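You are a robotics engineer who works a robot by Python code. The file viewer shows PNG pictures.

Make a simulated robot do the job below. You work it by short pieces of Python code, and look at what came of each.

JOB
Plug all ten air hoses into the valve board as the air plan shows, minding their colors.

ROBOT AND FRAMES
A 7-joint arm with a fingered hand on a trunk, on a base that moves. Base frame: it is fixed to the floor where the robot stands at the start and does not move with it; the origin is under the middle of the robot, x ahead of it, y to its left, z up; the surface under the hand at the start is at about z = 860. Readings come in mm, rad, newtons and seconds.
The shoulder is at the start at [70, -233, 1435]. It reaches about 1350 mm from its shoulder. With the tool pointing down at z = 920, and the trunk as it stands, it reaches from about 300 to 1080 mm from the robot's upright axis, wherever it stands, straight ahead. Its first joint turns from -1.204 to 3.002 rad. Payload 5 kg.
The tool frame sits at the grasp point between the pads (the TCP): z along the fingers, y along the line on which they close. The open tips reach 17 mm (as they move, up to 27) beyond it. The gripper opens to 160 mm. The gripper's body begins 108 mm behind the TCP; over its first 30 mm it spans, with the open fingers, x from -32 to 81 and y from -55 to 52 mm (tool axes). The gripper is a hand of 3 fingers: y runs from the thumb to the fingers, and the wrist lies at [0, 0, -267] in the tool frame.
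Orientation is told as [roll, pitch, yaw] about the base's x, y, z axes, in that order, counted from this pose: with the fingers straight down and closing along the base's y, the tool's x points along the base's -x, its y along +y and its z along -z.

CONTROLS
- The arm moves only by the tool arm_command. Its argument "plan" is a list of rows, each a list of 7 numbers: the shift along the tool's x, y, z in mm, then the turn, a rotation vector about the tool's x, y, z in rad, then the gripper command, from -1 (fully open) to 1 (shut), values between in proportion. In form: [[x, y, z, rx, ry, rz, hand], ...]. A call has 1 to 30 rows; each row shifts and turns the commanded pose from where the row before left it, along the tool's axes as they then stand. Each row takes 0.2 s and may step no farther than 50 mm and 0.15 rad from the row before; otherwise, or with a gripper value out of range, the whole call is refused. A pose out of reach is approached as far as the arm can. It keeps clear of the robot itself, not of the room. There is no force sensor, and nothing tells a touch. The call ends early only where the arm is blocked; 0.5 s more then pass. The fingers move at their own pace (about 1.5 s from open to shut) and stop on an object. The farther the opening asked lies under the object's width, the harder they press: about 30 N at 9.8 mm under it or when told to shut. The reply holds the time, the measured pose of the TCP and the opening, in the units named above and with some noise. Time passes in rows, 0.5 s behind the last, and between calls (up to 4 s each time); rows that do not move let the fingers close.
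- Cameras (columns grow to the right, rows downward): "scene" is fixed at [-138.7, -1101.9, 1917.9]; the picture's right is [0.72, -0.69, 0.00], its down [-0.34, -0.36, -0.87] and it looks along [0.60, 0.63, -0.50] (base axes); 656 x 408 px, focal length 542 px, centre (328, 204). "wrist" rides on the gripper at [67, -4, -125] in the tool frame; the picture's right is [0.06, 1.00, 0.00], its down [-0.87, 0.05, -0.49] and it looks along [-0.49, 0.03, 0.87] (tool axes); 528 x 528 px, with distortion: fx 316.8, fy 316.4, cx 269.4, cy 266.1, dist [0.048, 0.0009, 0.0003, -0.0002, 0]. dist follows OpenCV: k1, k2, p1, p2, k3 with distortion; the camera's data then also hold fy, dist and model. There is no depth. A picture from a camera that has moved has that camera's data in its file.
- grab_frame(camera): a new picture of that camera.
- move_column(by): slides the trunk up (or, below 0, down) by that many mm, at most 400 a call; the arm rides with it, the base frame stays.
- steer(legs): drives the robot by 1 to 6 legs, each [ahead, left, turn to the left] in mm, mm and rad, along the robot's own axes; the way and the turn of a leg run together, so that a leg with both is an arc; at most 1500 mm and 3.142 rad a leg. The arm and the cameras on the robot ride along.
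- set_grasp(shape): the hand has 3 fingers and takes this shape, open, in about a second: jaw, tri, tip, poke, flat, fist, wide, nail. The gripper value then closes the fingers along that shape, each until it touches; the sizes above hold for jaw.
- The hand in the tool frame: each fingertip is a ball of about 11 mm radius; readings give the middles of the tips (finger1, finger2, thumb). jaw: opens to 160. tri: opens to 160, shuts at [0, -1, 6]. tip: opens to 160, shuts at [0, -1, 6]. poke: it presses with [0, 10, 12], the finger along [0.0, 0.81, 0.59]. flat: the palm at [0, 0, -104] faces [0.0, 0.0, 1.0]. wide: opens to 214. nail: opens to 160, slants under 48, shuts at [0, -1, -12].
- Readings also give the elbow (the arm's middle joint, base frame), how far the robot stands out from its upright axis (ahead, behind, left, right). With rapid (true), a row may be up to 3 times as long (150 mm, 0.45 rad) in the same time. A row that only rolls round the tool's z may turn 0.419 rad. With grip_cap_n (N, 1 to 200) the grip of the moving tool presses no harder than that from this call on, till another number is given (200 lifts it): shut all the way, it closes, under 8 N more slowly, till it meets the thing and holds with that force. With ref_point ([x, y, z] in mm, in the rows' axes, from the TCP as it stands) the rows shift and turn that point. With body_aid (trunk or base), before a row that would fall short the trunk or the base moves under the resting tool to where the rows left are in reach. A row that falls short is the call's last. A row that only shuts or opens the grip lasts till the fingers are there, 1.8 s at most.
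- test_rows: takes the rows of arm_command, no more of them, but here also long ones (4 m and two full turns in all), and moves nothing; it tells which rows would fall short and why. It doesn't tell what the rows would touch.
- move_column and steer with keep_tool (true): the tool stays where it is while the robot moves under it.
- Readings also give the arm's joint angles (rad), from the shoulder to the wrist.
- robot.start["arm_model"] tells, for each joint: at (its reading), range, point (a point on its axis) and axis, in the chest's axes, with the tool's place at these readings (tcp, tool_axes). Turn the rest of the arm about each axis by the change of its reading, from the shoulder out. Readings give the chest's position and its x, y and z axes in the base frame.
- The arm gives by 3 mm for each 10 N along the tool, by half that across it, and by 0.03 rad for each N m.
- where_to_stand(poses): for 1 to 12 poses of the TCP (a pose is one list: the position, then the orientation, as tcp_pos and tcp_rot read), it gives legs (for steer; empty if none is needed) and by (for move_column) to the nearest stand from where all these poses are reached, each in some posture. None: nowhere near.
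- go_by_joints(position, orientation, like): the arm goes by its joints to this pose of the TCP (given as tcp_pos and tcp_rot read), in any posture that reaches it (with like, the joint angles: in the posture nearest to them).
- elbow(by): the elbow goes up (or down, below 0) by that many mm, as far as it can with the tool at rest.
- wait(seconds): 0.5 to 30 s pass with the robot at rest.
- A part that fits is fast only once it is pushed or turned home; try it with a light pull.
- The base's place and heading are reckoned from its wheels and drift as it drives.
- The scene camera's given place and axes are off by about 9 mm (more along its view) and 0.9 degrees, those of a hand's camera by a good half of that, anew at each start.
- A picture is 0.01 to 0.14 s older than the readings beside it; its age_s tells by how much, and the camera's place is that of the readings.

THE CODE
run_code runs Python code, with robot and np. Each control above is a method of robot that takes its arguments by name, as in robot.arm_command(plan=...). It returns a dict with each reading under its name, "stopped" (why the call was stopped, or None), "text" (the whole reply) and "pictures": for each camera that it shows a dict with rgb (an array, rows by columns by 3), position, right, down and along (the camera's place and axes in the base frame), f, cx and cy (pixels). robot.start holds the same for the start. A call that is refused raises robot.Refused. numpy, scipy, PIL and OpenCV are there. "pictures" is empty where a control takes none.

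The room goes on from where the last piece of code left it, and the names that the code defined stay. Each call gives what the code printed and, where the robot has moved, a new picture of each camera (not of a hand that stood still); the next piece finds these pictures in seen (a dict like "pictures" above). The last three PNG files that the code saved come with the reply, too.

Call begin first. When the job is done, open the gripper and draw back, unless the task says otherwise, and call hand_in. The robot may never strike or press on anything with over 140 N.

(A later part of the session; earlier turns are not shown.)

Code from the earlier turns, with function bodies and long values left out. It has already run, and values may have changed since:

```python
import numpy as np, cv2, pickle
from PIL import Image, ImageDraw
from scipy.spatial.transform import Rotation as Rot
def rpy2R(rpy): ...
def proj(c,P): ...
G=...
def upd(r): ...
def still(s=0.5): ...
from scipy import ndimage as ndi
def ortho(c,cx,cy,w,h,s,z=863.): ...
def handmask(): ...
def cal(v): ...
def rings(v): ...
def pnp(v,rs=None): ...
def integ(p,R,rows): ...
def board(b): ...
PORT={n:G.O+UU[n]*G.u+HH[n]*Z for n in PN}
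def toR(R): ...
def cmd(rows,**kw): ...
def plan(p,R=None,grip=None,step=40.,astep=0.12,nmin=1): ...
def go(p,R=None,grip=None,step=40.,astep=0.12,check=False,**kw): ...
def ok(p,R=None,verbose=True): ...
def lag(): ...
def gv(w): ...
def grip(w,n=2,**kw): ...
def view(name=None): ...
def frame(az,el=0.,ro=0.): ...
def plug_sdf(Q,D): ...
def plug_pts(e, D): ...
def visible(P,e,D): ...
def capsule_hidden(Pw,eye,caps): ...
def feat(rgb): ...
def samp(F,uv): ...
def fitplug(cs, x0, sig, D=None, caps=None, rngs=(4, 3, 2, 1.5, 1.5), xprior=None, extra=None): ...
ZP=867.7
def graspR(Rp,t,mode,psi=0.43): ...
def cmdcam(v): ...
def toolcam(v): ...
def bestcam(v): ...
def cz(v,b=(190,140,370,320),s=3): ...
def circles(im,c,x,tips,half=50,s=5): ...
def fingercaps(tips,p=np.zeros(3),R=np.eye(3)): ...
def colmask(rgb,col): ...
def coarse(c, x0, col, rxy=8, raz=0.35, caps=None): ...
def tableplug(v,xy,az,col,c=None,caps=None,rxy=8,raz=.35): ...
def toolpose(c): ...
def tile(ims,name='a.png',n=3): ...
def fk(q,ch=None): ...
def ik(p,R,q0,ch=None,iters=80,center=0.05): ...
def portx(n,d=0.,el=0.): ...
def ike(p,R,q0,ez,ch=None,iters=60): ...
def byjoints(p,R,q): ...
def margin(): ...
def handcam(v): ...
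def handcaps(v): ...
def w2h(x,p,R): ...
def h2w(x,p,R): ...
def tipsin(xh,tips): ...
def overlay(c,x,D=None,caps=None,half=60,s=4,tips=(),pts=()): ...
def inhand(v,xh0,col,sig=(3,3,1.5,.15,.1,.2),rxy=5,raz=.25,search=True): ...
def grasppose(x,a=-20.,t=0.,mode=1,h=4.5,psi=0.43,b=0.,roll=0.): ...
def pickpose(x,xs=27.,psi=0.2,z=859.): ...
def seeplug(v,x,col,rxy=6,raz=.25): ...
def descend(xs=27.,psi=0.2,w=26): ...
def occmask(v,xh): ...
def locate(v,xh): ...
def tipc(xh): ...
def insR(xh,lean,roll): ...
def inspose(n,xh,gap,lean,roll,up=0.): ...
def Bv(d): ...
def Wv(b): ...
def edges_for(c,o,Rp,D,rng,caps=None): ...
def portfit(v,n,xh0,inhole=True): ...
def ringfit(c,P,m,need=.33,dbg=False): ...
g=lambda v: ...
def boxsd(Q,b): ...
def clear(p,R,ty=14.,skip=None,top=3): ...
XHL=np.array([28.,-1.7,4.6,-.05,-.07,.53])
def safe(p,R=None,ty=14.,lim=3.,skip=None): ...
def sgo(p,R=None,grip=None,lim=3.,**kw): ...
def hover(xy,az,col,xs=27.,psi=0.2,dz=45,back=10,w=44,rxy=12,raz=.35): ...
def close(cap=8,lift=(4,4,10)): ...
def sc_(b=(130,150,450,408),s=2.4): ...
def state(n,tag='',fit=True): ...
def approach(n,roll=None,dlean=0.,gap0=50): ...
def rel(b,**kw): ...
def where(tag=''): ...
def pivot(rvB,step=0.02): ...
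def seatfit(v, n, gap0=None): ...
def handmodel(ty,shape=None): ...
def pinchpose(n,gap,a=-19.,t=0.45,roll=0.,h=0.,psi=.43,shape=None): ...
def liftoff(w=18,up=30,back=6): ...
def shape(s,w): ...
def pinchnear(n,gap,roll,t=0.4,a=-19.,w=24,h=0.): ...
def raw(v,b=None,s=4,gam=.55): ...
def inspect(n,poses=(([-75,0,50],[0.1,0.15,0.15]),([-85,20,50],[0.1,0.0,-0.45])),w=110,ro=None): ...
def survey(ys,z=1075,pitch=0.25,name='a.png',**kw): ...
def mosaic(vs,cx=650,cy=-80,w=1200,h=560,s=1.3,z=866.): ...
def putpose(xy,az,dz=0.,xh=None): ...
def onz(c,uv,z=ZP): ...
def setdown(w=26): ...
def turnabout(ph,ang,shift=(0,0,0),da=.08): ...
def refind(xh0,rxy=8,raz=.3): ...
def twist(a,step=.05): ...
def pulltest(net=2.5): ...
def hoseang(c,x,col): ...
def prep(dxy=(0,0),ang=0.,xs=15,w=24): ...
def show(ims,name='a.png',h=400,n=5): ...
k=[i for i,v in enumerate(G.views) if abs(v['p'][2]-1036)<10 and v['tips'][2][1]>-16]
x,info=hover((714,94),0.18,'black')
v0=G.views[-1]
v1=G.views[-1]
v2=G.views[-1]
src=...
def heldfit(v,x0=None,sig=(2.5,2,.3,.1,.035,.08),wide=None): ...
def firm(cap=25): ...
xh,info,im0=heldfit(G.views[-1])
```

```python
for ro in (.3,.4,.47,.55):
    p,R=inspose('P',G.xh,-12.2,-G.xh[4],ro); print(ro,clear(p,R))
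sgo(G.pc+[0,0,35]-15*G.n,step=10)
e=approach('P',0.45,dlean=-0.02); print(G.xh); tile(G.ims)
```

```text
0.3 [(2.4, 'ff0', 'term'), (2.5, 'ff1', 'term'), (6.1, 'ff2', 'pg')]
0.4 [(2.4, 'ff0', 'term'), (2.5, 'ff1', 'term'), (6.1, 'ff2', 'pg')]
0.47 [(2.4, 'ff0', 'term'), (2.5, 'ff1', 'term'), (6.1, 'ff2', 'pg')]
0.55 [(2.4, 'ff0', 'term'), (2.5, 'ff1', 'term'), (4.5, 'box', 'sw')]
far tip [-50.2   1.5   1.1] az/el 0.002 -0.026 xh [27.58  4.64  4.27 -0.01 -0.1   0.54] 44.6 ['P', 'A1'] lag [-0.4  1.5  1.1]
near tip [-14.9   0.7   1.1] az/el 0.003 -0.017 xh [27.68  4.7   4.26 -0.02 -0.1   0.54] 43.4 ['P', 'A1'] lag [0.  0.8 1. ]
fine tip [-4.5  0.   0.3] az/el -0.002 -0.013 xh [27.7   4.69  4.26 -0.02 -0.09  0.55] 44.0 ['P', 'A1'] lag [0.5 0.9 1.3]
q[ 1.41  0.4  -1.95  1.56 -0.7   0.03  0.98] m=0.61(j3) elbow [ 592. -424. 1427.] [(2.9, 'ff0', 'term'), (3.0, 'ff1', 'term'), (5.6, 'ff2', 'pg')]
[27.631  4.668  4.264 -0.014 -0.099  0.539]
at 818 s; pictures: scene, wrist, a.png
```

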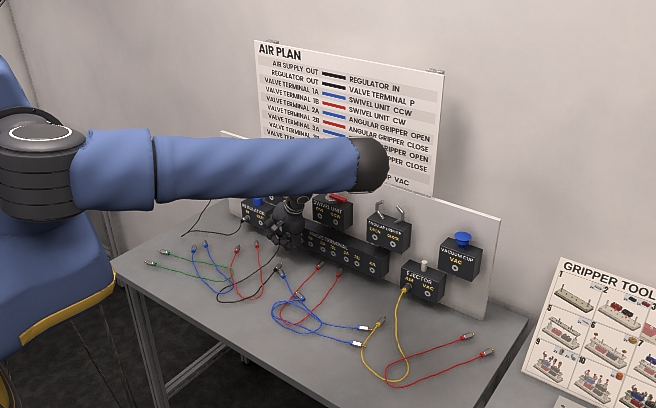

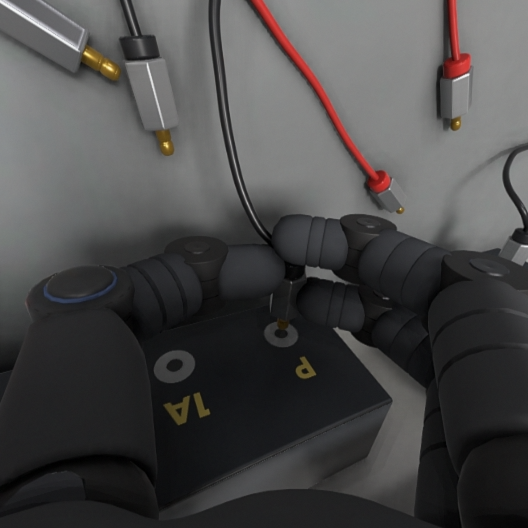

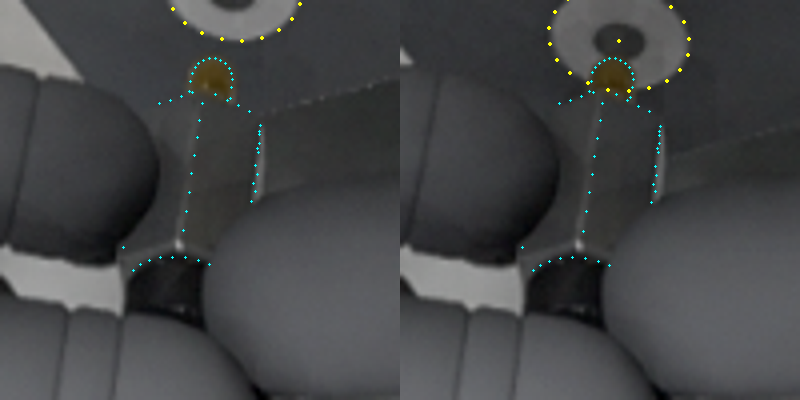

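```python
src='''
def where(tag='',quiet=False):
    n=G.port; v=view(); c,rs=locate(v,G.xh); pt,Rt=toolpose(c); G.pt=pt
    G.ph=G.Hm@Rt.T@(PORT[n]-pt); G.lag=Bv(pt-v['pc']); G.ims.append(raw(v))
    if not quiet: print(' ',tag,'port',G.ph.round(1),'net',(G.lag-G.lag0).round(1),len(rs))
    return v
def twrange(a=.13):
    # how far the hand may roll each way at the home pose
    out=[]; ph=G.pt+G.n*max(0,G.ph[0]-G.xh[0])
    for s in (1,-1):
        b=0
        for t in np.arange(.02,a+.001,.02):
            Rr=Rot.from_rotvec(G.n*s*t).as_matrix(); cl=clear(PORT[G.port]+Rr@(ph-PORT[G.port]),Rr@G.Rc,14,G.port,40)
            if any(d<3 and (k.startswith('plug') or part in('box','cam') or k in('lever','knob','sil','pgj','agj','swt','cupt')) for d,part,k in cl): break
            b=t
        out.append(s*b)
    return out
def push(net=4.5,mx=4.):
    d=float(np.clip(net+G.lag[0]-G.lag0[0],-3,mx))
    if abs(d)>.2: rel([d,0,0],step=2)
def wig(tw):
    for a in (tw[0],tw[1]-tw[0],-tw[1]):
        if abs(a)>.005: twist(a)
def seat(maxit=7,net=4.5,start=True):
    G.ims=[]
    if start:
        G.lag0=np.zeros(3); where('0',True); G.lag0=G.lag.copy(); rel([6,0,0],step=3); rel([3,0,0],step=3); still(); where('in')
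        if G.lag[0]-G.lag0[0]<-2.8: print('blocked at the mouth'); return False
    tw=twrange(); print('  twist range',np.round(tw,2)); stall=0
    for k in range(maxit):
        x0=G.ph[0]; push(net); still(); where('',True); G.ims.pop(); push(net,2.5); wig(tw); still(); where('it%d'%k)
        stall=stall+1 if x0-G.ph[0]<.35 else 0
        if stall>=1 and G.ph[0]<G.xh[0]+1.0: print('  HOME?'); return True
        if stall>=2: print('  stalled'); return False
    return False
def pulltest(net=2.5):
    x0=G.ph[0]; rel([G.lag[0]-G.lag0[0]-net,0,0],step=3); still(); where('pull'); d=G.ph[0]-x0
    rel([net+3.5,0,0],step=3); still(); where('back'); rel([G.lag[0]-G.lag0[0],0,0],step=3); return d
'''
open('lib32.py','w').write(src); exec(src)
okk=seat(); show(G.ims[-5:])
```

```text
in port [37.2  4.5  2.9] net [-1.9 -0.2  0.1] 1
  twist range [ 0.1  -0.12]
  it0 port [32.   4.3  3.7] net [-1.7 -0.  -0.3] 1
  it1 port [29.9  3.4  3.4] net [-2.6  0.4  0.2] 0
  it2 port [28.1  3.9  4. ] net [-2.9  0.2 -0.6] 0
  it3 port [27.1  3.6  4.3] net [-3.8  0.5 -1.1] 0
  it4 port [26.8  3.6  4. ] net [-4.2  0.3 -1. ] 0
  it5 port [26.9  2.9  4.1] net [-4.6  1.  -1.1] 0
  HOME?
at 849 s; pictures: scene, wrist, a.png
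```

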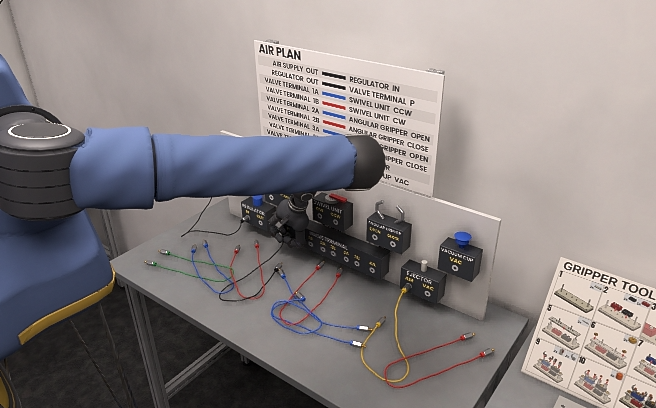

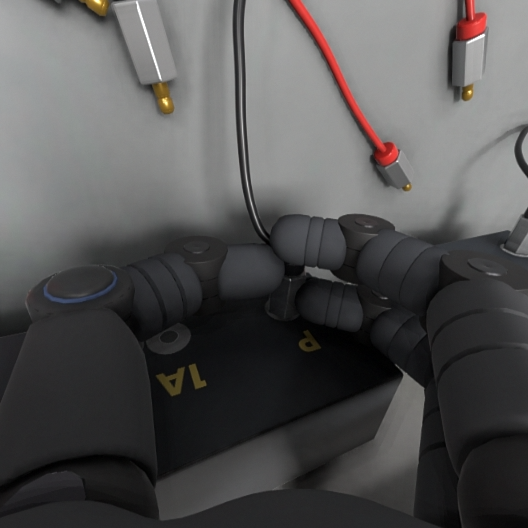

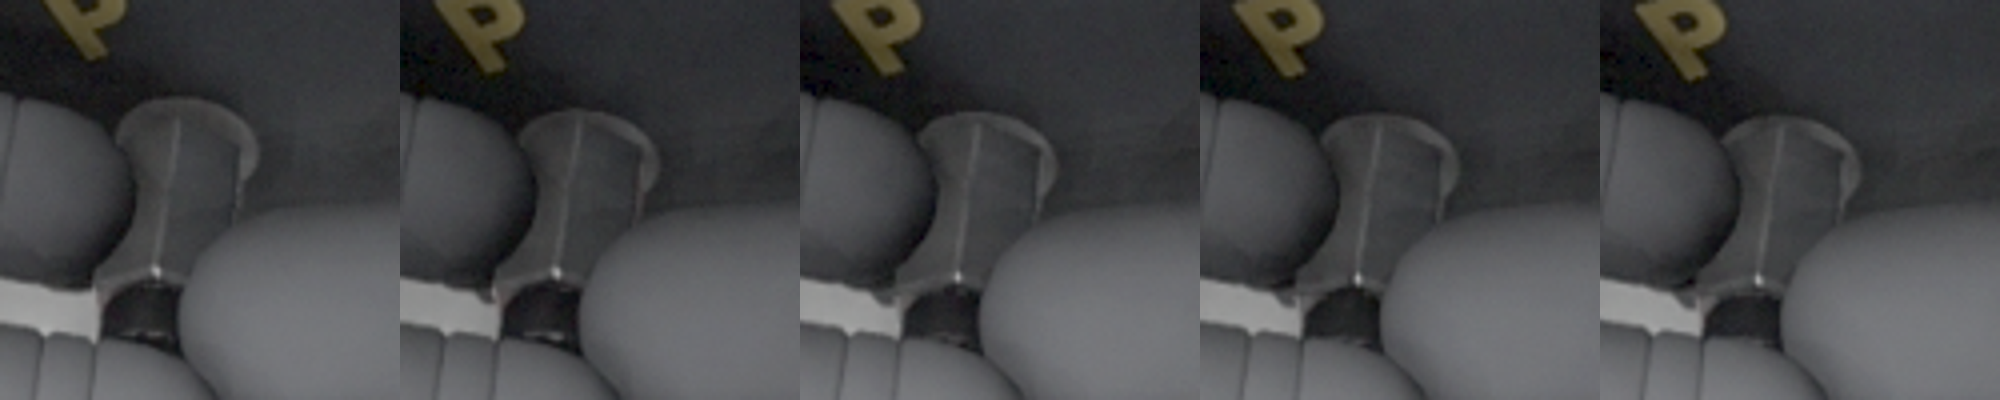

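```python
src='''
def letgo():
    grip(20,4); go(G.pc-G.Rc[:,2]*26-7*G.n,step=8); rel([-40,0,4])
def finish(poses=None,pull=True):
    n=G.port; G.ims=[]
    if pull: pulltest()
    ims=G.ims[:1]; letgo(); G.done[n]=G.col; ro=float(np.clip(G.roll,-.2,.25))
    x=inspect(n,poses=poses or (([-80,0,55],[ro,0.15,0.15]),([-90,-25,55],[0.1,0.0,0.6])),ro=(.53+G.roll-.05+.05)%1.047)
    G.gap=getattr(G,'gap',{}); G.gap[n]=round(-Bv(x[:3]-PORT[n])[0],2); show(ims+G.ims)
'''
open('lib33.py','w').write(src); exec(src)
finish()
```

```text
pull port [27.3  1.9  2.5] net [2.  1.2 0.7] 0
  back port [27.4  2.5  3.2] net [-4.1  1.  -0.2] 0
inspect P sh [-0.07  0.08  0.03] az 0.011 el -0.025 ro 1.00 133.9
at 862 s; pictures: scene, wrist, a.png
```

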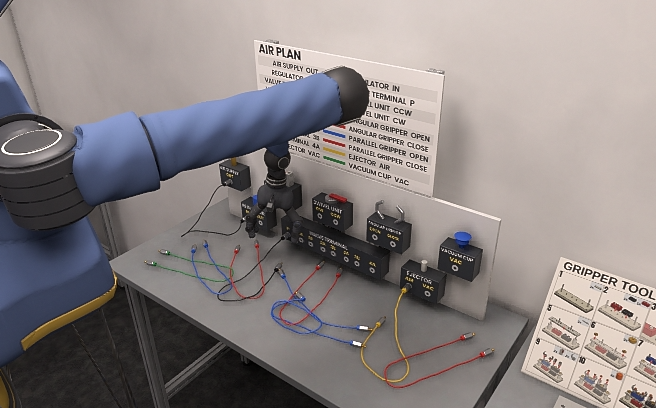

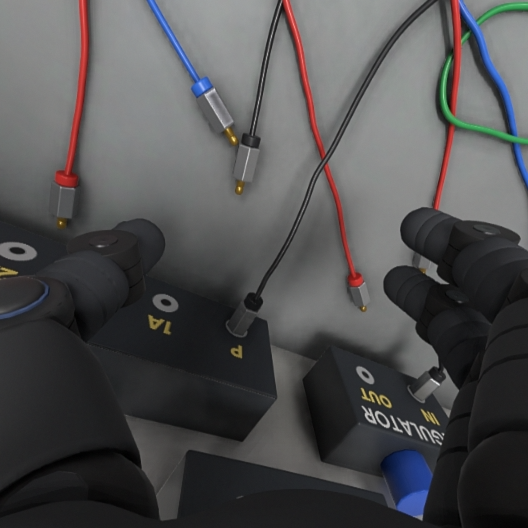

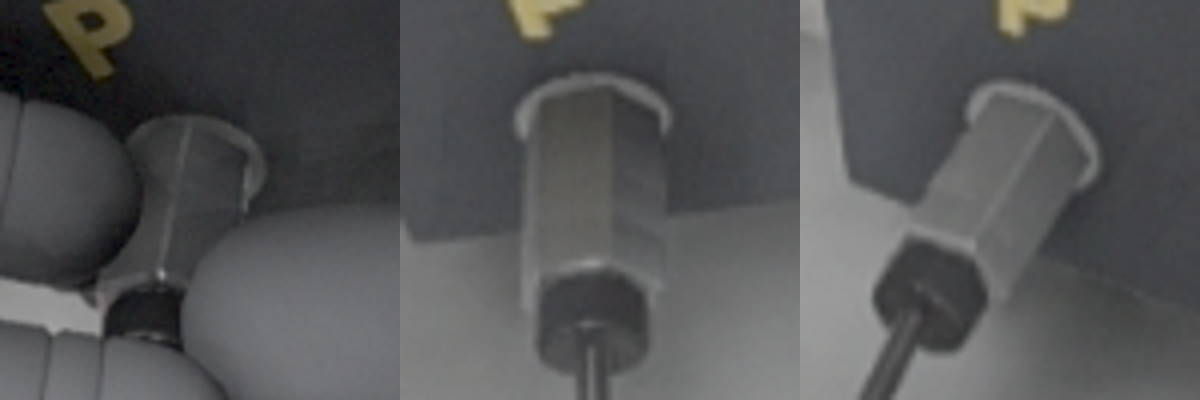

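```python
src='''
def lookplug(xy,az,col,back=62,dz=50,yaw=None,rxy=12,raz=.35,w=30):
    x=np.array([xy[0],xy[1],ZP,az,0,.54]); A=frame(az)[:,0]; q=x[:3]-back*A; q[2]=859+dz; R=rpy2R([0,0,az if yaw is None else yaw])
    if abs(G.grip-gv(w))>.01: grip(w,1,grip_cap_n=200)
    if np.linalg.norm((q-G.pc)[:2])>40: sgo(q+[0,0,40]-20*G.n,R)
    sgo(q,R,step=25); still(); v=view(); x,info,c=seeplug(v,x,col,rxy,raz); b=hoseang(c,x,col); print('look',x[[0,1,3]],info['score'],info['col'],'hose',b)
    G.x=x; G.col=col; G.ims=[overlay(c,x)]; G.beta=b[0]; return x
def draghose(P,yaw,d,ang=0.,w=22,cap=6):
    R=rpy2R([0,0,yaw]); p=np.r_[P[:2],858.5]; grip(w,1)
    sgo(p+[0,0,20],R,step=15); still(); e=G.pc-G.p; go(p+np.r_[e[:2],0],R,step=6); still(); G.ims.append(raw(view(),(170,150,380,360),2))
    grip(0,4,grip_cap_n=cap); go(G.pc+[0,0,4],step=2); G.ims.append(raw(view(),(170,150,380,360),2)); print(G.r['fingertips'])
    turnabout([0,0],ang,(d[0],d[1],0)); grip(26,3); go(G.pc+[0,0,30],step=10); still(); G.ims.append(raw(view(),(170,150,380,360),2))
'''
open('lib34.py','w').write(src); exec(src)
sgo(G.pc+Wv([-30,0,0]),[0,0,0.2])
x=lookplug((833,-58),0.2,'red',back=68)
d=frame(x[3]-G.beta)[:,0]; P=x[:3]-30.7*frame(x[3])[:,0]-33*d; print(P,clear(np.r_[P[:2],859],rpy2R([0,0,x[3]-G.beta]),22))
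draghose(P,x[3]-G.beta,-48*d); show(G.ims)
```

```text
look [832.061 -55.914   0.268] 74.4 1.86 hose (np.float64(0.01), 1.0)
[770.551 -72.469 867.7  ] [(16.6, 'box', 'sw'), (29.3, 'wrist', 'swt'), (30.9, 'wrist', 'sw')]
[[14.8, 6.9, -11.9], [-14.7, 7.6, -12.5], [-0.6, -9.9, -13.8]]
at 880 s; pictures: scene, wrist, a.png
```

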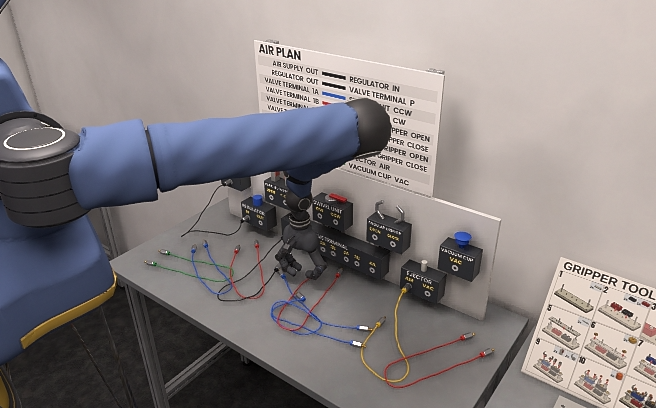

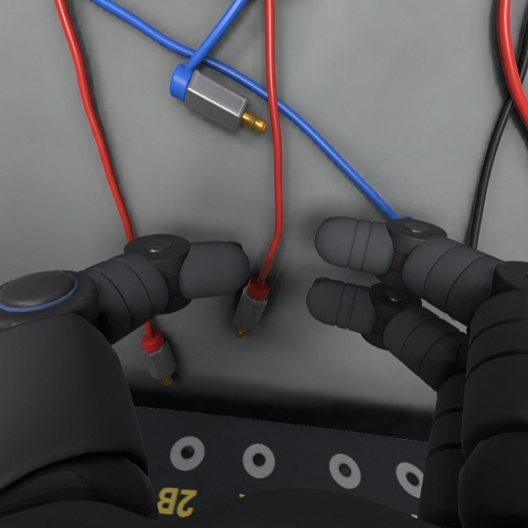

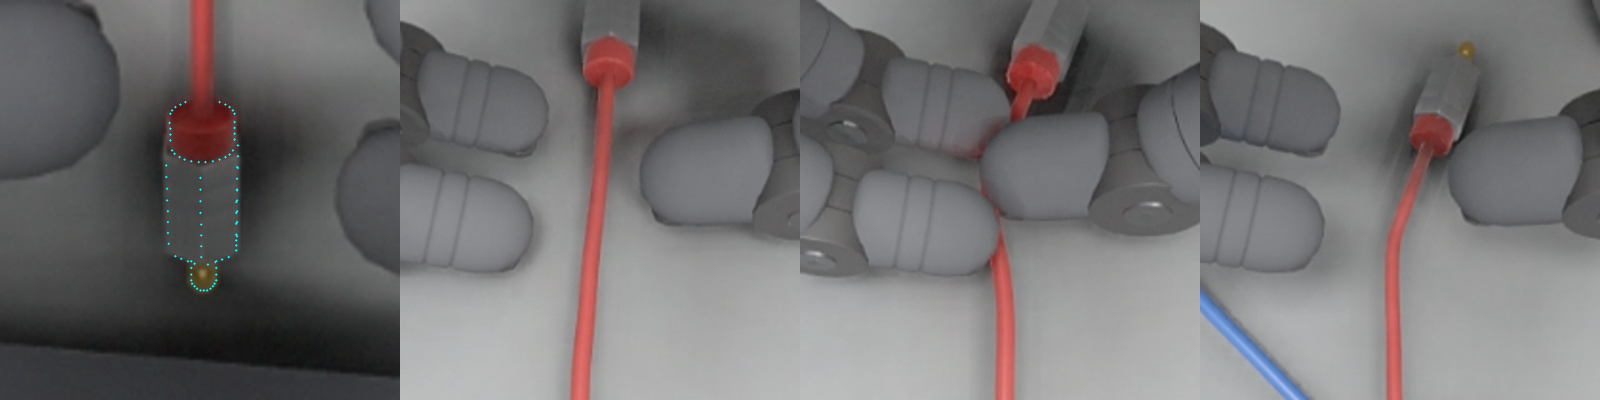

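```python
x=lookplug((850,-124),0.45,'red',back=72)
d=frame(x[3]-G.beta)[:,0]; P=x[:3]-30.7*frame(x[3])[:,0]-35*d; print(P,clear(np.r_[P[:2],859],rpy2R([0,0,x[3]-G.beta]),22))
draghose(P,x[3]-G.beta,(-42,-58),ang=-0.15); ims=G.ims
x,info=hover((789,-82),0.05,'red',w=30); print(hoseang(cal(G.views[-1]),x,'red'))
show(ims+G.ims)
```

```text
look [ 847.679 -124.912    0.442] 81.2 1.85 hose (np.float64(0.04), 1.0)
[ 787.72 -151.74  867.7 ] [(11.8, 'box', 'sw'), (24.7, 'palm', 'term'), (26.0, 'wrist', 'swt')]
[[15.0, 5.6, -10.2], [-15.5, 5.2, -11.6], [0.0, -8.5, -12.9]]
hover [789.211 -84.392  -0.018] 74.7 1.95 q[ 1.52  0.4  -2.07  1.61 -1.04 -0.08  0.96] m=0.42(j5) elbow [ 599. -421. 1484.] [(27.7, 'box', 'sw'), (39.7, 'wrist', 'swt')]
(np.float64(-0.02), 1.0)
at 900 s; pictures: scene, wrist, a.png
```

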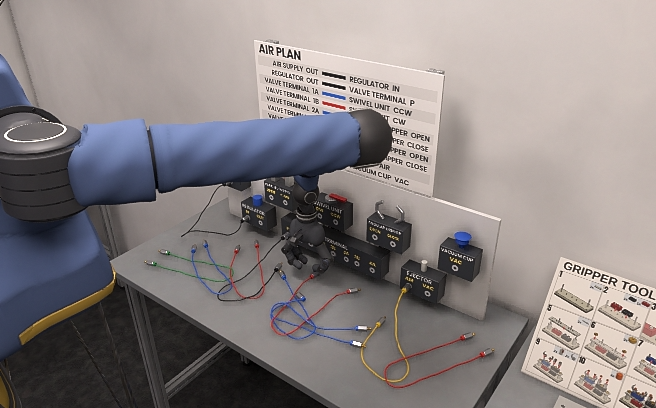

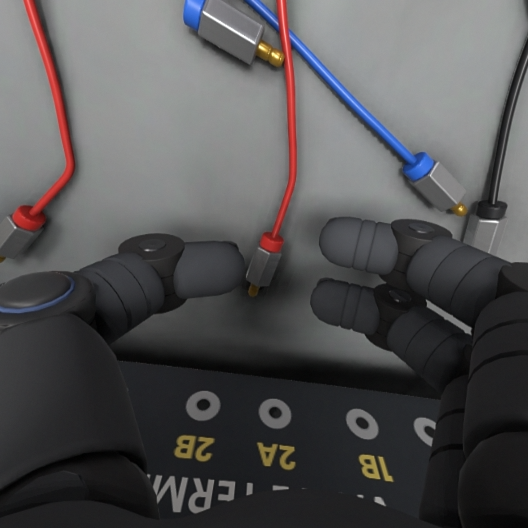

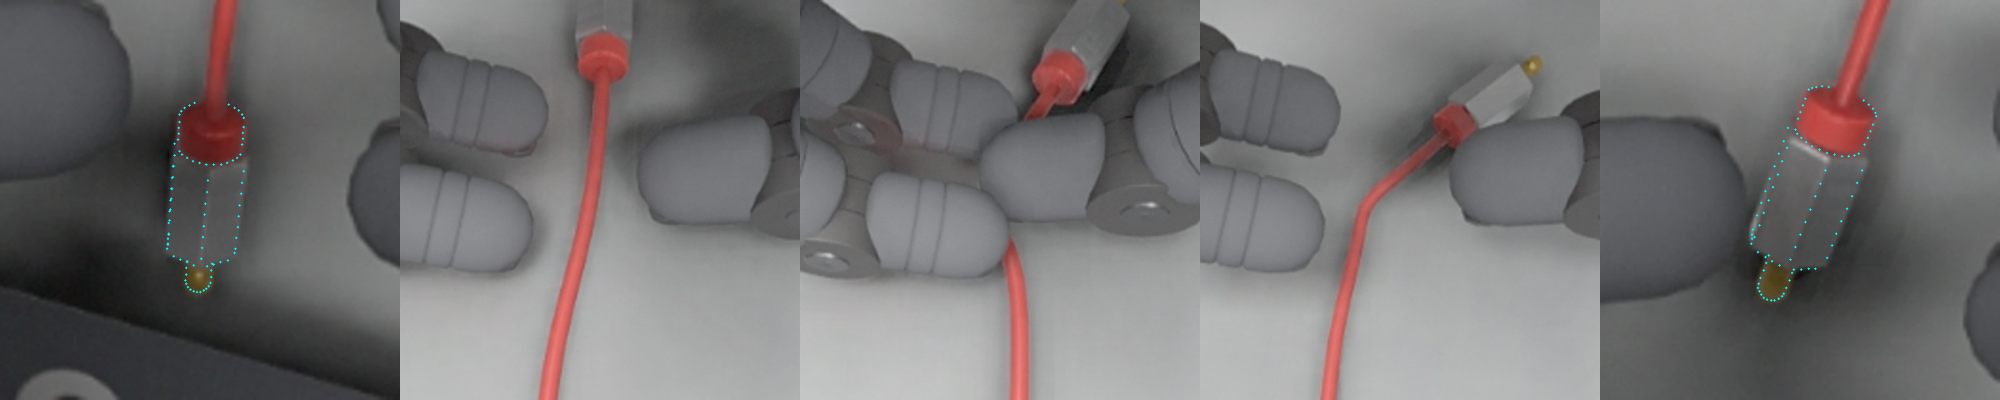

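```python
src='''
def take(psi=.25,xs=27.5,w=26):
    descend(xs=xs,psi=psi,w=w); v1=G.views[-1]; close(); v2=G.views[-1]; G.pim=[raw(v,(170,150,380,360),2) for v in (v1,v2)]
    good=G.xh[3]>-.2 and G.r['fingertips'][1][1]-G.r['fingertips'][2][1]>24
    if good: firm(); G.pim+=G.ims; good=G.xh[3]>-.17
    show(G.pim); print('GOOD' if good else 'BAD'); return good
def rolls(n,rs,lean=None):
    lean=-G.xh[4]-.02 if lean is None else lean
    for ro in rs:
        p,R=inspose(n,G.xh,-12.2,lean,ro); cl=clear(p,R,14,None,60); print(' ',ro,[c for c in cl if not(c[1] in('ff0','ff1') and not c[2].startswith('plug'))][:3])
'''
open('lib35.py','w').write(src); exec(src)
if take(): rolls('B2',(.5,.6,.7))
```

```text
low [-0.1 -1.6  0. ] z 870.1 868.8 74.8
 low [-0.3 -0.9  0. ] z 868.8 869.6 75.7
 down 858.8 857.1 [26.741 -5.926  8.65  -0.247 -0.005  0.436] 72.8
 shut 5.0 [[15.0, 6.3, -12.3], [-15.0, 15.0, -11.8], [0.3, -18.2, -13.3]]
 held 3.0 [[15.6, 5.9, -13.4], [-14.5, 14.1, -11.7], [0.1, -16.2, -13.0]] [28.515 -1.942  4.286 -0.048 -0.083  0.502] 51.1
firm [27.98 -1.83  4.28 -0.05 -0.1   0.5 ] 42.5 [[14.1, 2.9, -12.3], [-14.5, 12.9, -10.8], [0.5, -14.4, -13.2]]
GOOD
  0.5 [(6.1, 'palm', 'sw'), (6.7, 'ff2', 'sw'), (9.8, 'th1', 'term')]
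  0.6 [(6.6, 'palm', 'sw'), (6.7, 'ff2', 'sw'), (8.1, 'palm', 'ag')]
  0.7 [(6.1, 'box', 'ag'), (6.8, 'ff2', 'sw'), (6.9, 'flange', 'ag')]
at 912 s; pictures: scene, wrist, a.png
```

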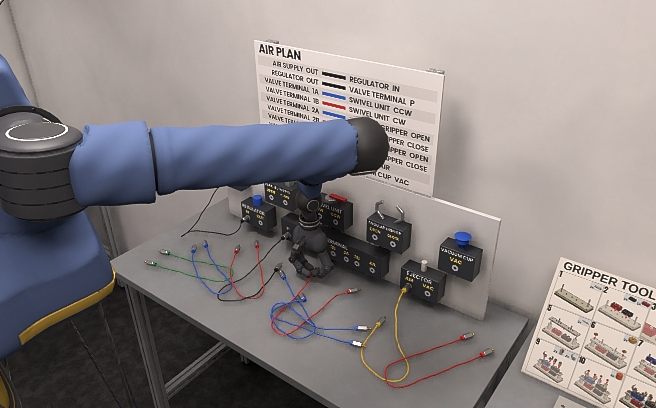

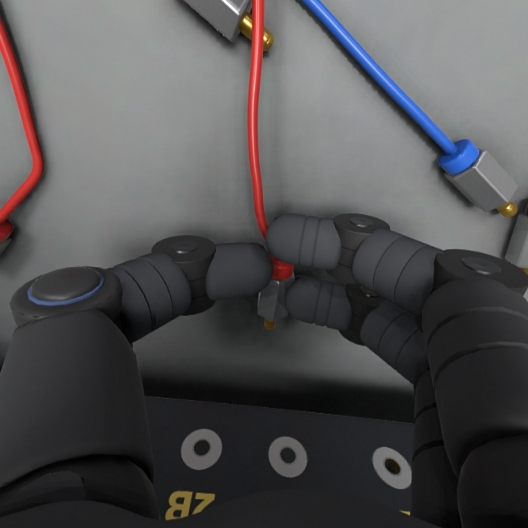

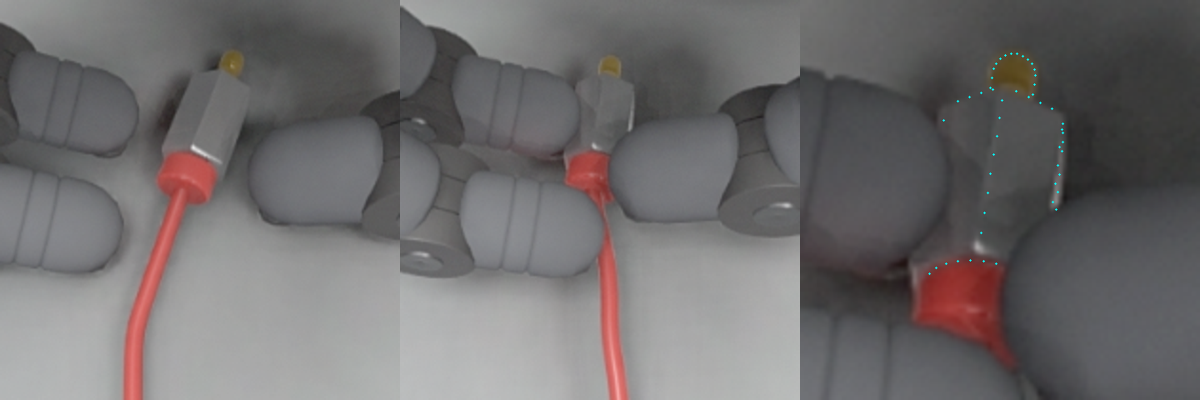

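```python
sgo(G.pc+[0,0,35]-20*G.n,step=10)
e=approach('B2',0.56,dlean=-0.025)
okk=np.hypot(e[1],e[2])<1 and seat(); show(G.ims[-5:])
```

```text
far tip [-50.4   2.5   2.3] az/el -0.007 -0.034 xh [27.76 -0.75  4.26 -0.07 -0.1   0.55] 43.9 ['A2', 'B2', 'A3'] lag [-0.1  1.8  1.8]
near tip [-15.3   1.9   1.2] az/el 0.036 -0.035 xh [27.29 -0.97  4.27 -0.07 -0.12  0.54] 43.2 ['B2', 'A3'] lag [0.1 1.8 1.3]
fine tip [-4.9  0.   0.1] az/el 0.035 -0.038 xh [27.23 -0.98  4.26 -0.07 -0.12  0.51] 42.0 ['B2', 'A3'] lag [0.3 1.8 1.5]
q[ 1.39  0.66 -1.94  1.52 -0.65  0.25  0.68] m=0.62(j3) elbow [ 525. -551. 1434.] [(3.5, 'ff0', 'term'), (4.8, 'ff1', 'term'), (6.7, 'palm', 'sw')]
  in port [36.9 -1.7  3. ] net [-1.7 -0.1  0. ] 2
  twist range [ 0.12 -0.12]
  it0 port [32.6 -1.4  3. ] net [-2.  -0.   0.2] 1
  it1 port [29.7 -0.6  2.5] net [-1.5 -0.7  0.1] 0
  it2 port [28.4 -0.4  3.1] net [-4.5 -0.5 -0.4] 0
  it3 port [28.3 -1.3  3.1] net [-4.3  0.3 -0.3] 0
  HOME?
at 941 s; pictures: scene, wrist, a.png
```

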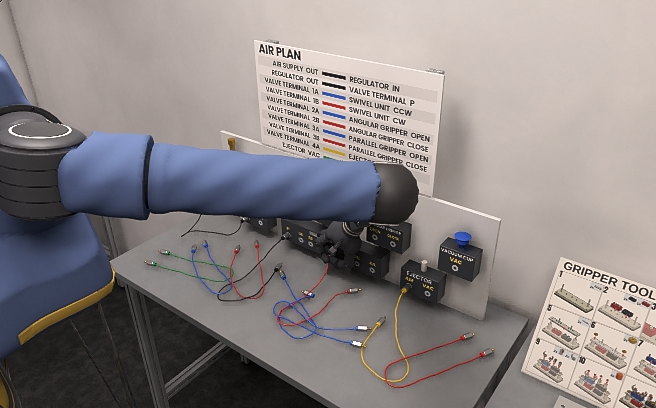

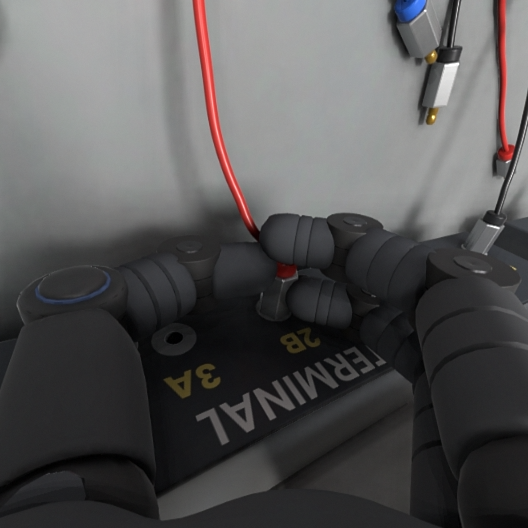

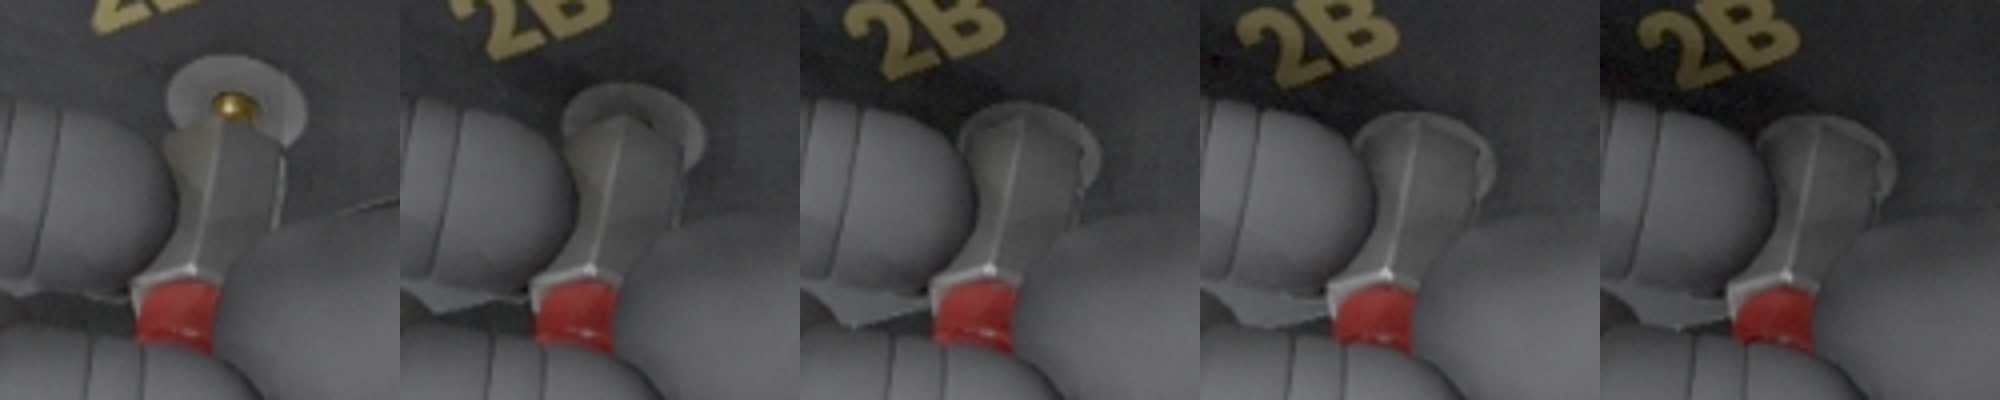

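```python
finish(); ims=G.ims
x,info=hover((712,3),1.2,'blue',w=34); print(hoseang(cal(G.views[-1]),x,'blue')); show(ims+G.ims)
```

```text
pull port [28.7 -1.6  1.1] net [ 1.9 -0.6  1.5] 0
  back port [28.3 -1.1  2. ] net [-3.6 -0.5  0.6] 0
inspect B2 sh [-0.01  0.02  0.06] az 0.011 el -0.016 ro 0.02 132.0
hover [706.897  -0.339   1.183] 83.9 1.94 q[ 1.59  0.29 -2.2   1.71 -0.95 -0.08 -0.01] m=0.37(j3) elbow [ 617. -366. 1516.] []
(np.float64(0.01), 1.0)
at 958 s; pictures: scene, wrist, a.png
```

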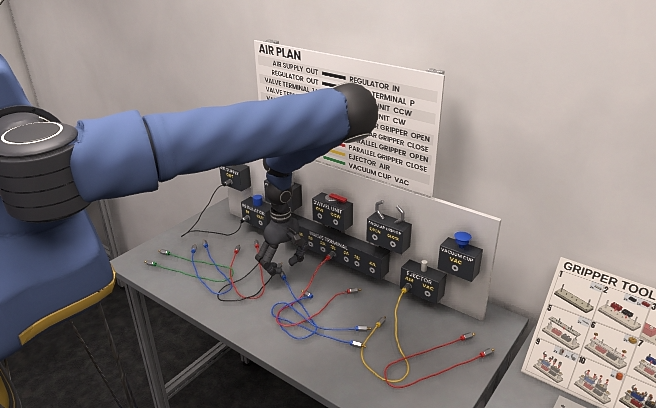

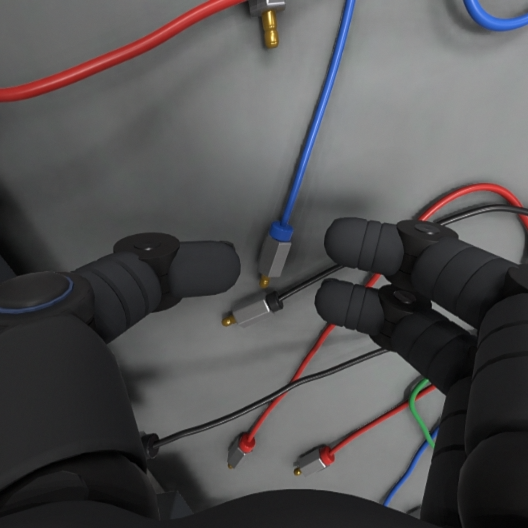

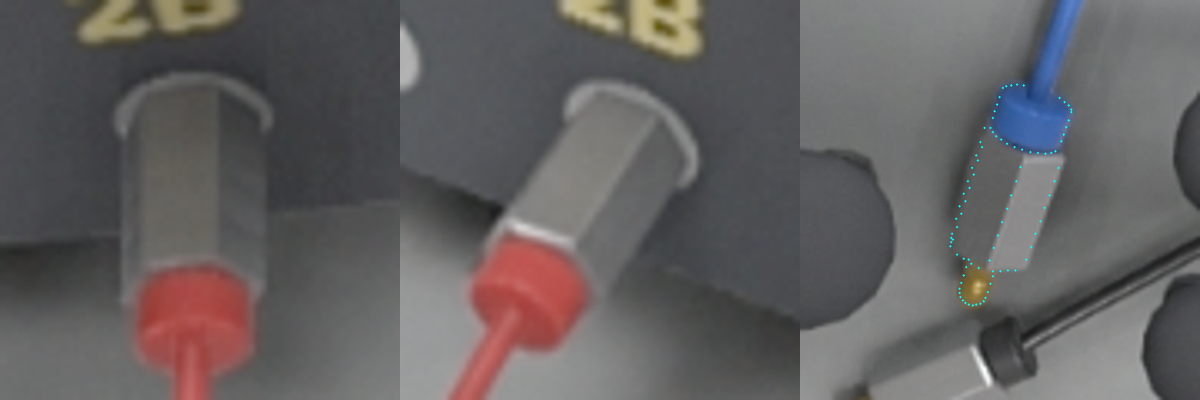

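```python
if take():
    rolls('A2',(-.4,-.5,-.6))
    for ro in (-.4,-.5,-.6):
        p,R=inspose('A2',G.xh,-12.2,-G.xh[4]-.02,ro); r=ik(p,R,G.r['joint angles']); print(ro,r[0].round(2),r[1:3],ok(p-20*G.n,R))
```

```text
low [ 0.9 -3.1  0. ] z 869.1 870.6 78.1
 low [0.3 0.2 0. ] z 869.2 869.4 74.1
 down 858.6 857.0 [27.732 -6.322  9.121 -0.245  0.002  0.513] 72.0
 shut 7.5 [[14.6, 8.9, -10.6], [-15.1, 15.1, -11.5], [-0.3, -19.4, -13.3]]
 held 0.8 [[15.9, 5.4, -11.7], [-14.1, 14.2, -12.0], [-0.1, -15.0, -13.4]] [28.604 -1.747  4.325 -0.062 -0.076  0.537] 52.8
firm [28.21 -1.61  4.32 -0.06 -0.09  0.55] 45.2 [[14.8, 3.4, -11.7], [-14.9, 13.8, -11.2], [-0.8, -14.2, -12.5]]
GOOD
  -0.4 [(2.3, 'palm', 'sw'), (6.1, 'ff2', 'term'), (6.3, 'box', 'sw')]
  -0.5 [(2.3, 'palm', 'sw'), (6.1, 'ff2', 'term'), (11.5, 'th1', 'term')]
  -0.6 [(2.3, 'palm', 'sw'), (6.1, 'ff2', 'term'), (7.6, 'flange', 'pg')]
-0.4 [ 1.53  0.09 -2.17  1.36 -1.31 -0.15  1.09] (0.003431310729596117, 0.16018246479179088) True
-0.5 [ 1.54  0.02 -2.24  1.32 -1.35 -0.13  1.12] (0.004420971995274066, 0.11663537411441216) True
-0.6 [ 1.53 -0.06 -2.3   1.26 -1.4  -0.1   1.15] (0.0058316944899754145, 0.07019437289892805) True
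at 971 s; pictures: scene, wrist, a.png
```

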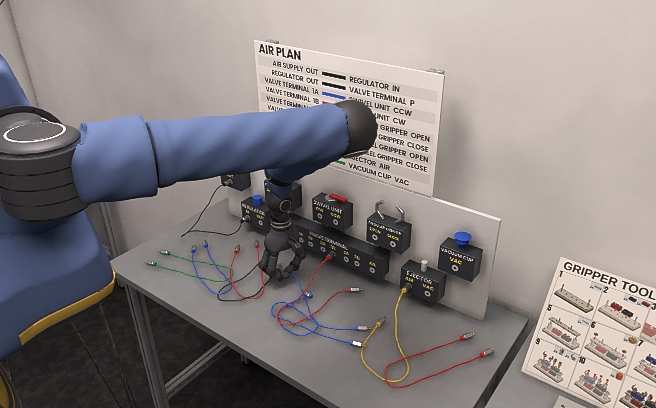

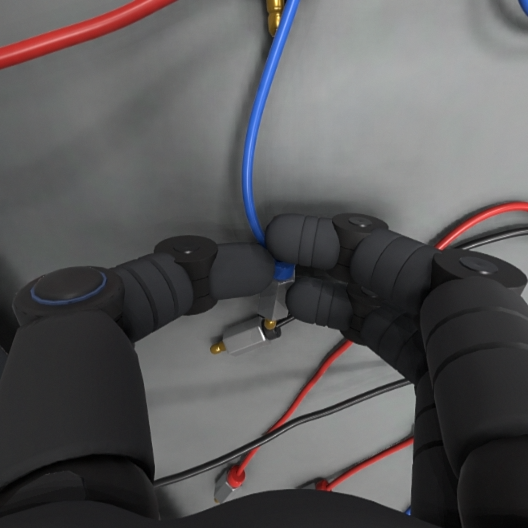

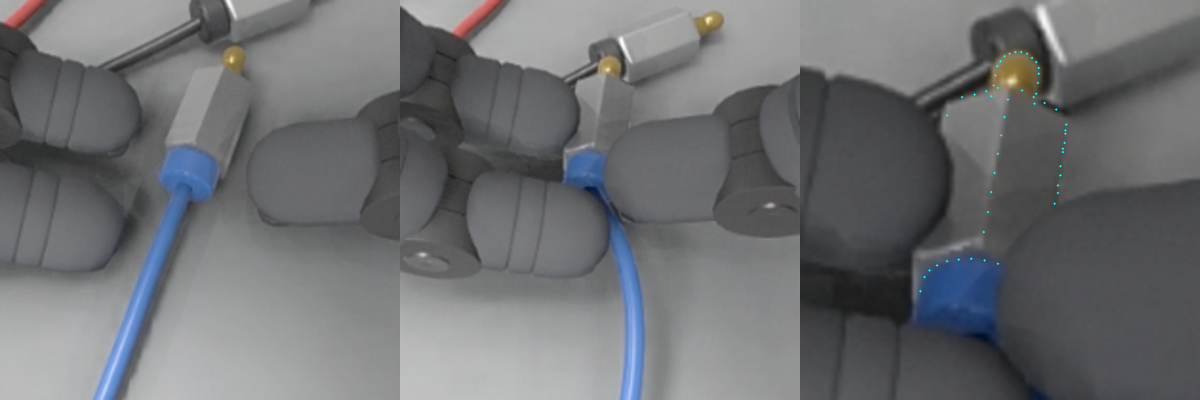

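```python
sgo(G.pc+[0,0,35],step=10); sgo([725,-50,920],[0,0,0.3],step=8,astep=.1)
e=approach('A2',-0.48,dlean=-0.015)
okk=np.hypot(e[1],e[2])<1 and seat(); show(G.ims[-5:])
```

```text
far tip [-49.8   1.    2.1] az/el -0.018 -0.039 xh [27.83 -1.78  4.26 -0.06 -0.12  0.53] 45.1 ['B1', 'A2'] lag [0.6 1.2 2.1]
near tip [-14.6   1.1   2.4] az/el -0.002 0.005 xh [28.   -1.82  4.28 -0.06 -0.11  0.53] 40.1 ['B1', 'A2', 'B3', 'A4'] lag [0.3 1.  1.9]
fine tip [-5.2  0.2 -0.2] az/el -0.003 0.002 xh [27.89 -1.74  4.26 -0.06 -0.12  0.53] 46.9 ['B1', 'A2', 'B3', 'A4'] lag [0.3 1.2 1.8]
q[ 1.57  0.04 -2.26  1.44 -1.31 -0.18  1.21] m=0.16(j5) elbow [ 631. -228. 1504.] [(4.5, 'ff0', 'term'), (6.0, 'ff1', 'term'), (7.4, 'palm', 'sw')]
  in port [37.3 -2.6  2.4] net [-1.2  0.4  0.8] 3
  twist range [ 0.1  -0.12]
  it0 port [32.7 -2.1  3.4] net [-2.2 -0.2  0.5] 3
  it1 port [28.3 -1.9  3.6] net [-1.8  0.   0.3] 3
  it2 port [27.9 -1.8  2.9] net [-4.2  0.1  0.8] 3
  it3 port [27.7 -1.6  2.5] net [-4.3  0.1  1. ] 3
  HOME?
at 1003 s; pictures: scene, wrist, a.png
```

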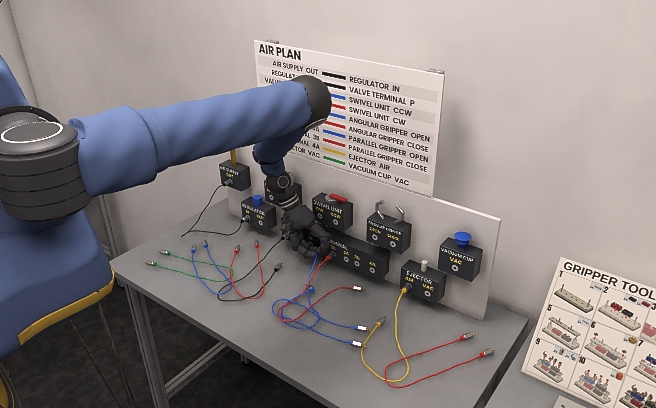

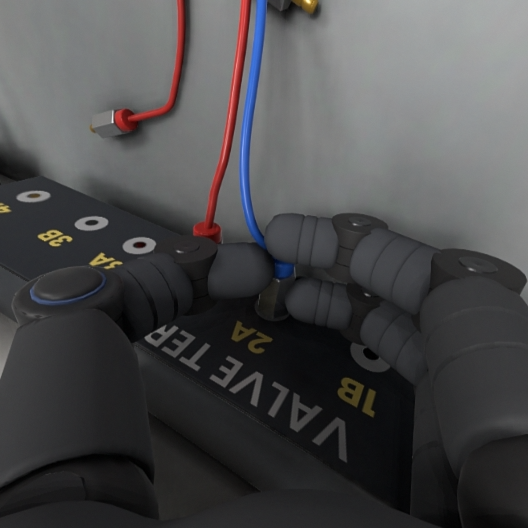

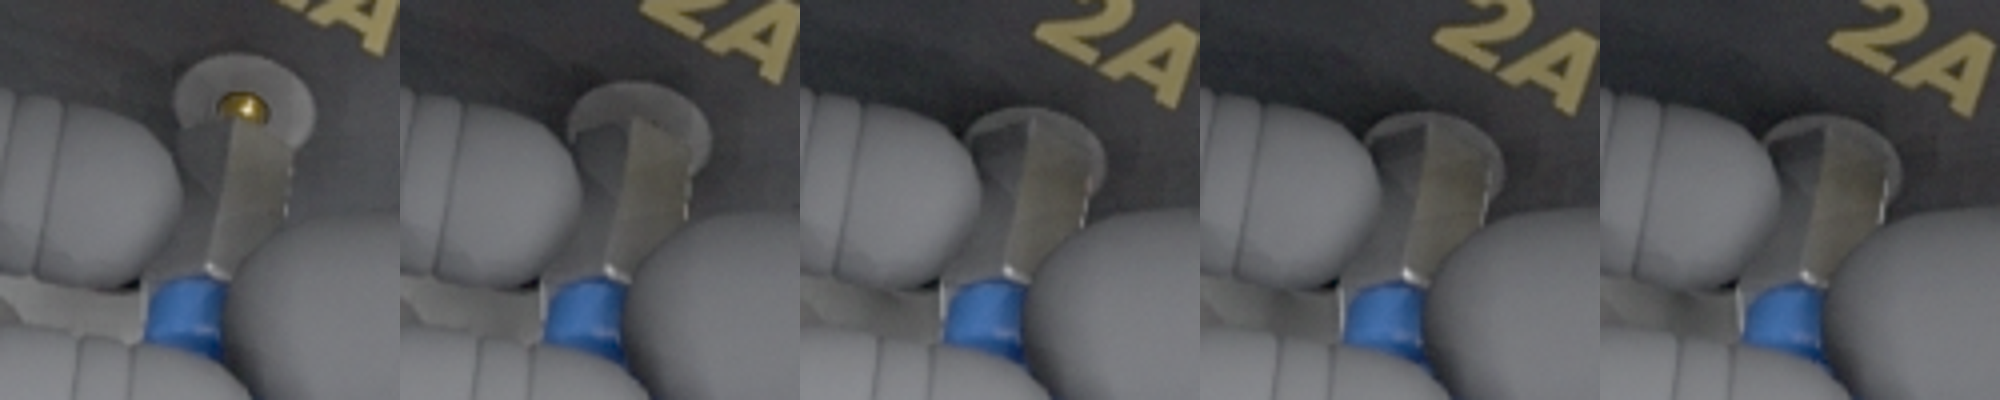

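```python
finish(); sgo(G.pc+Wv([-60,0,30]),[0,0.1,0.15])
vs=survey([-330,-170,-10,150],z=1050,pitch=0.1,name='b.png',cx=650,cy=-70,w=860,h=440,s=2.0)
```

```text
pull port [27.8 -1.4  3.5] net [ 2.5 -0.5  0.2] 3
  back port [27.6 -1.4  3.7] net [-3.3 -0.7  0. ] 3
inspect A2 sh [-0.02 -0.02 -0.06] az -0.001 el 0.006 ro 0.09 132.2
at 1026 s; pictures: scene, wrist, a.png, b.png
```

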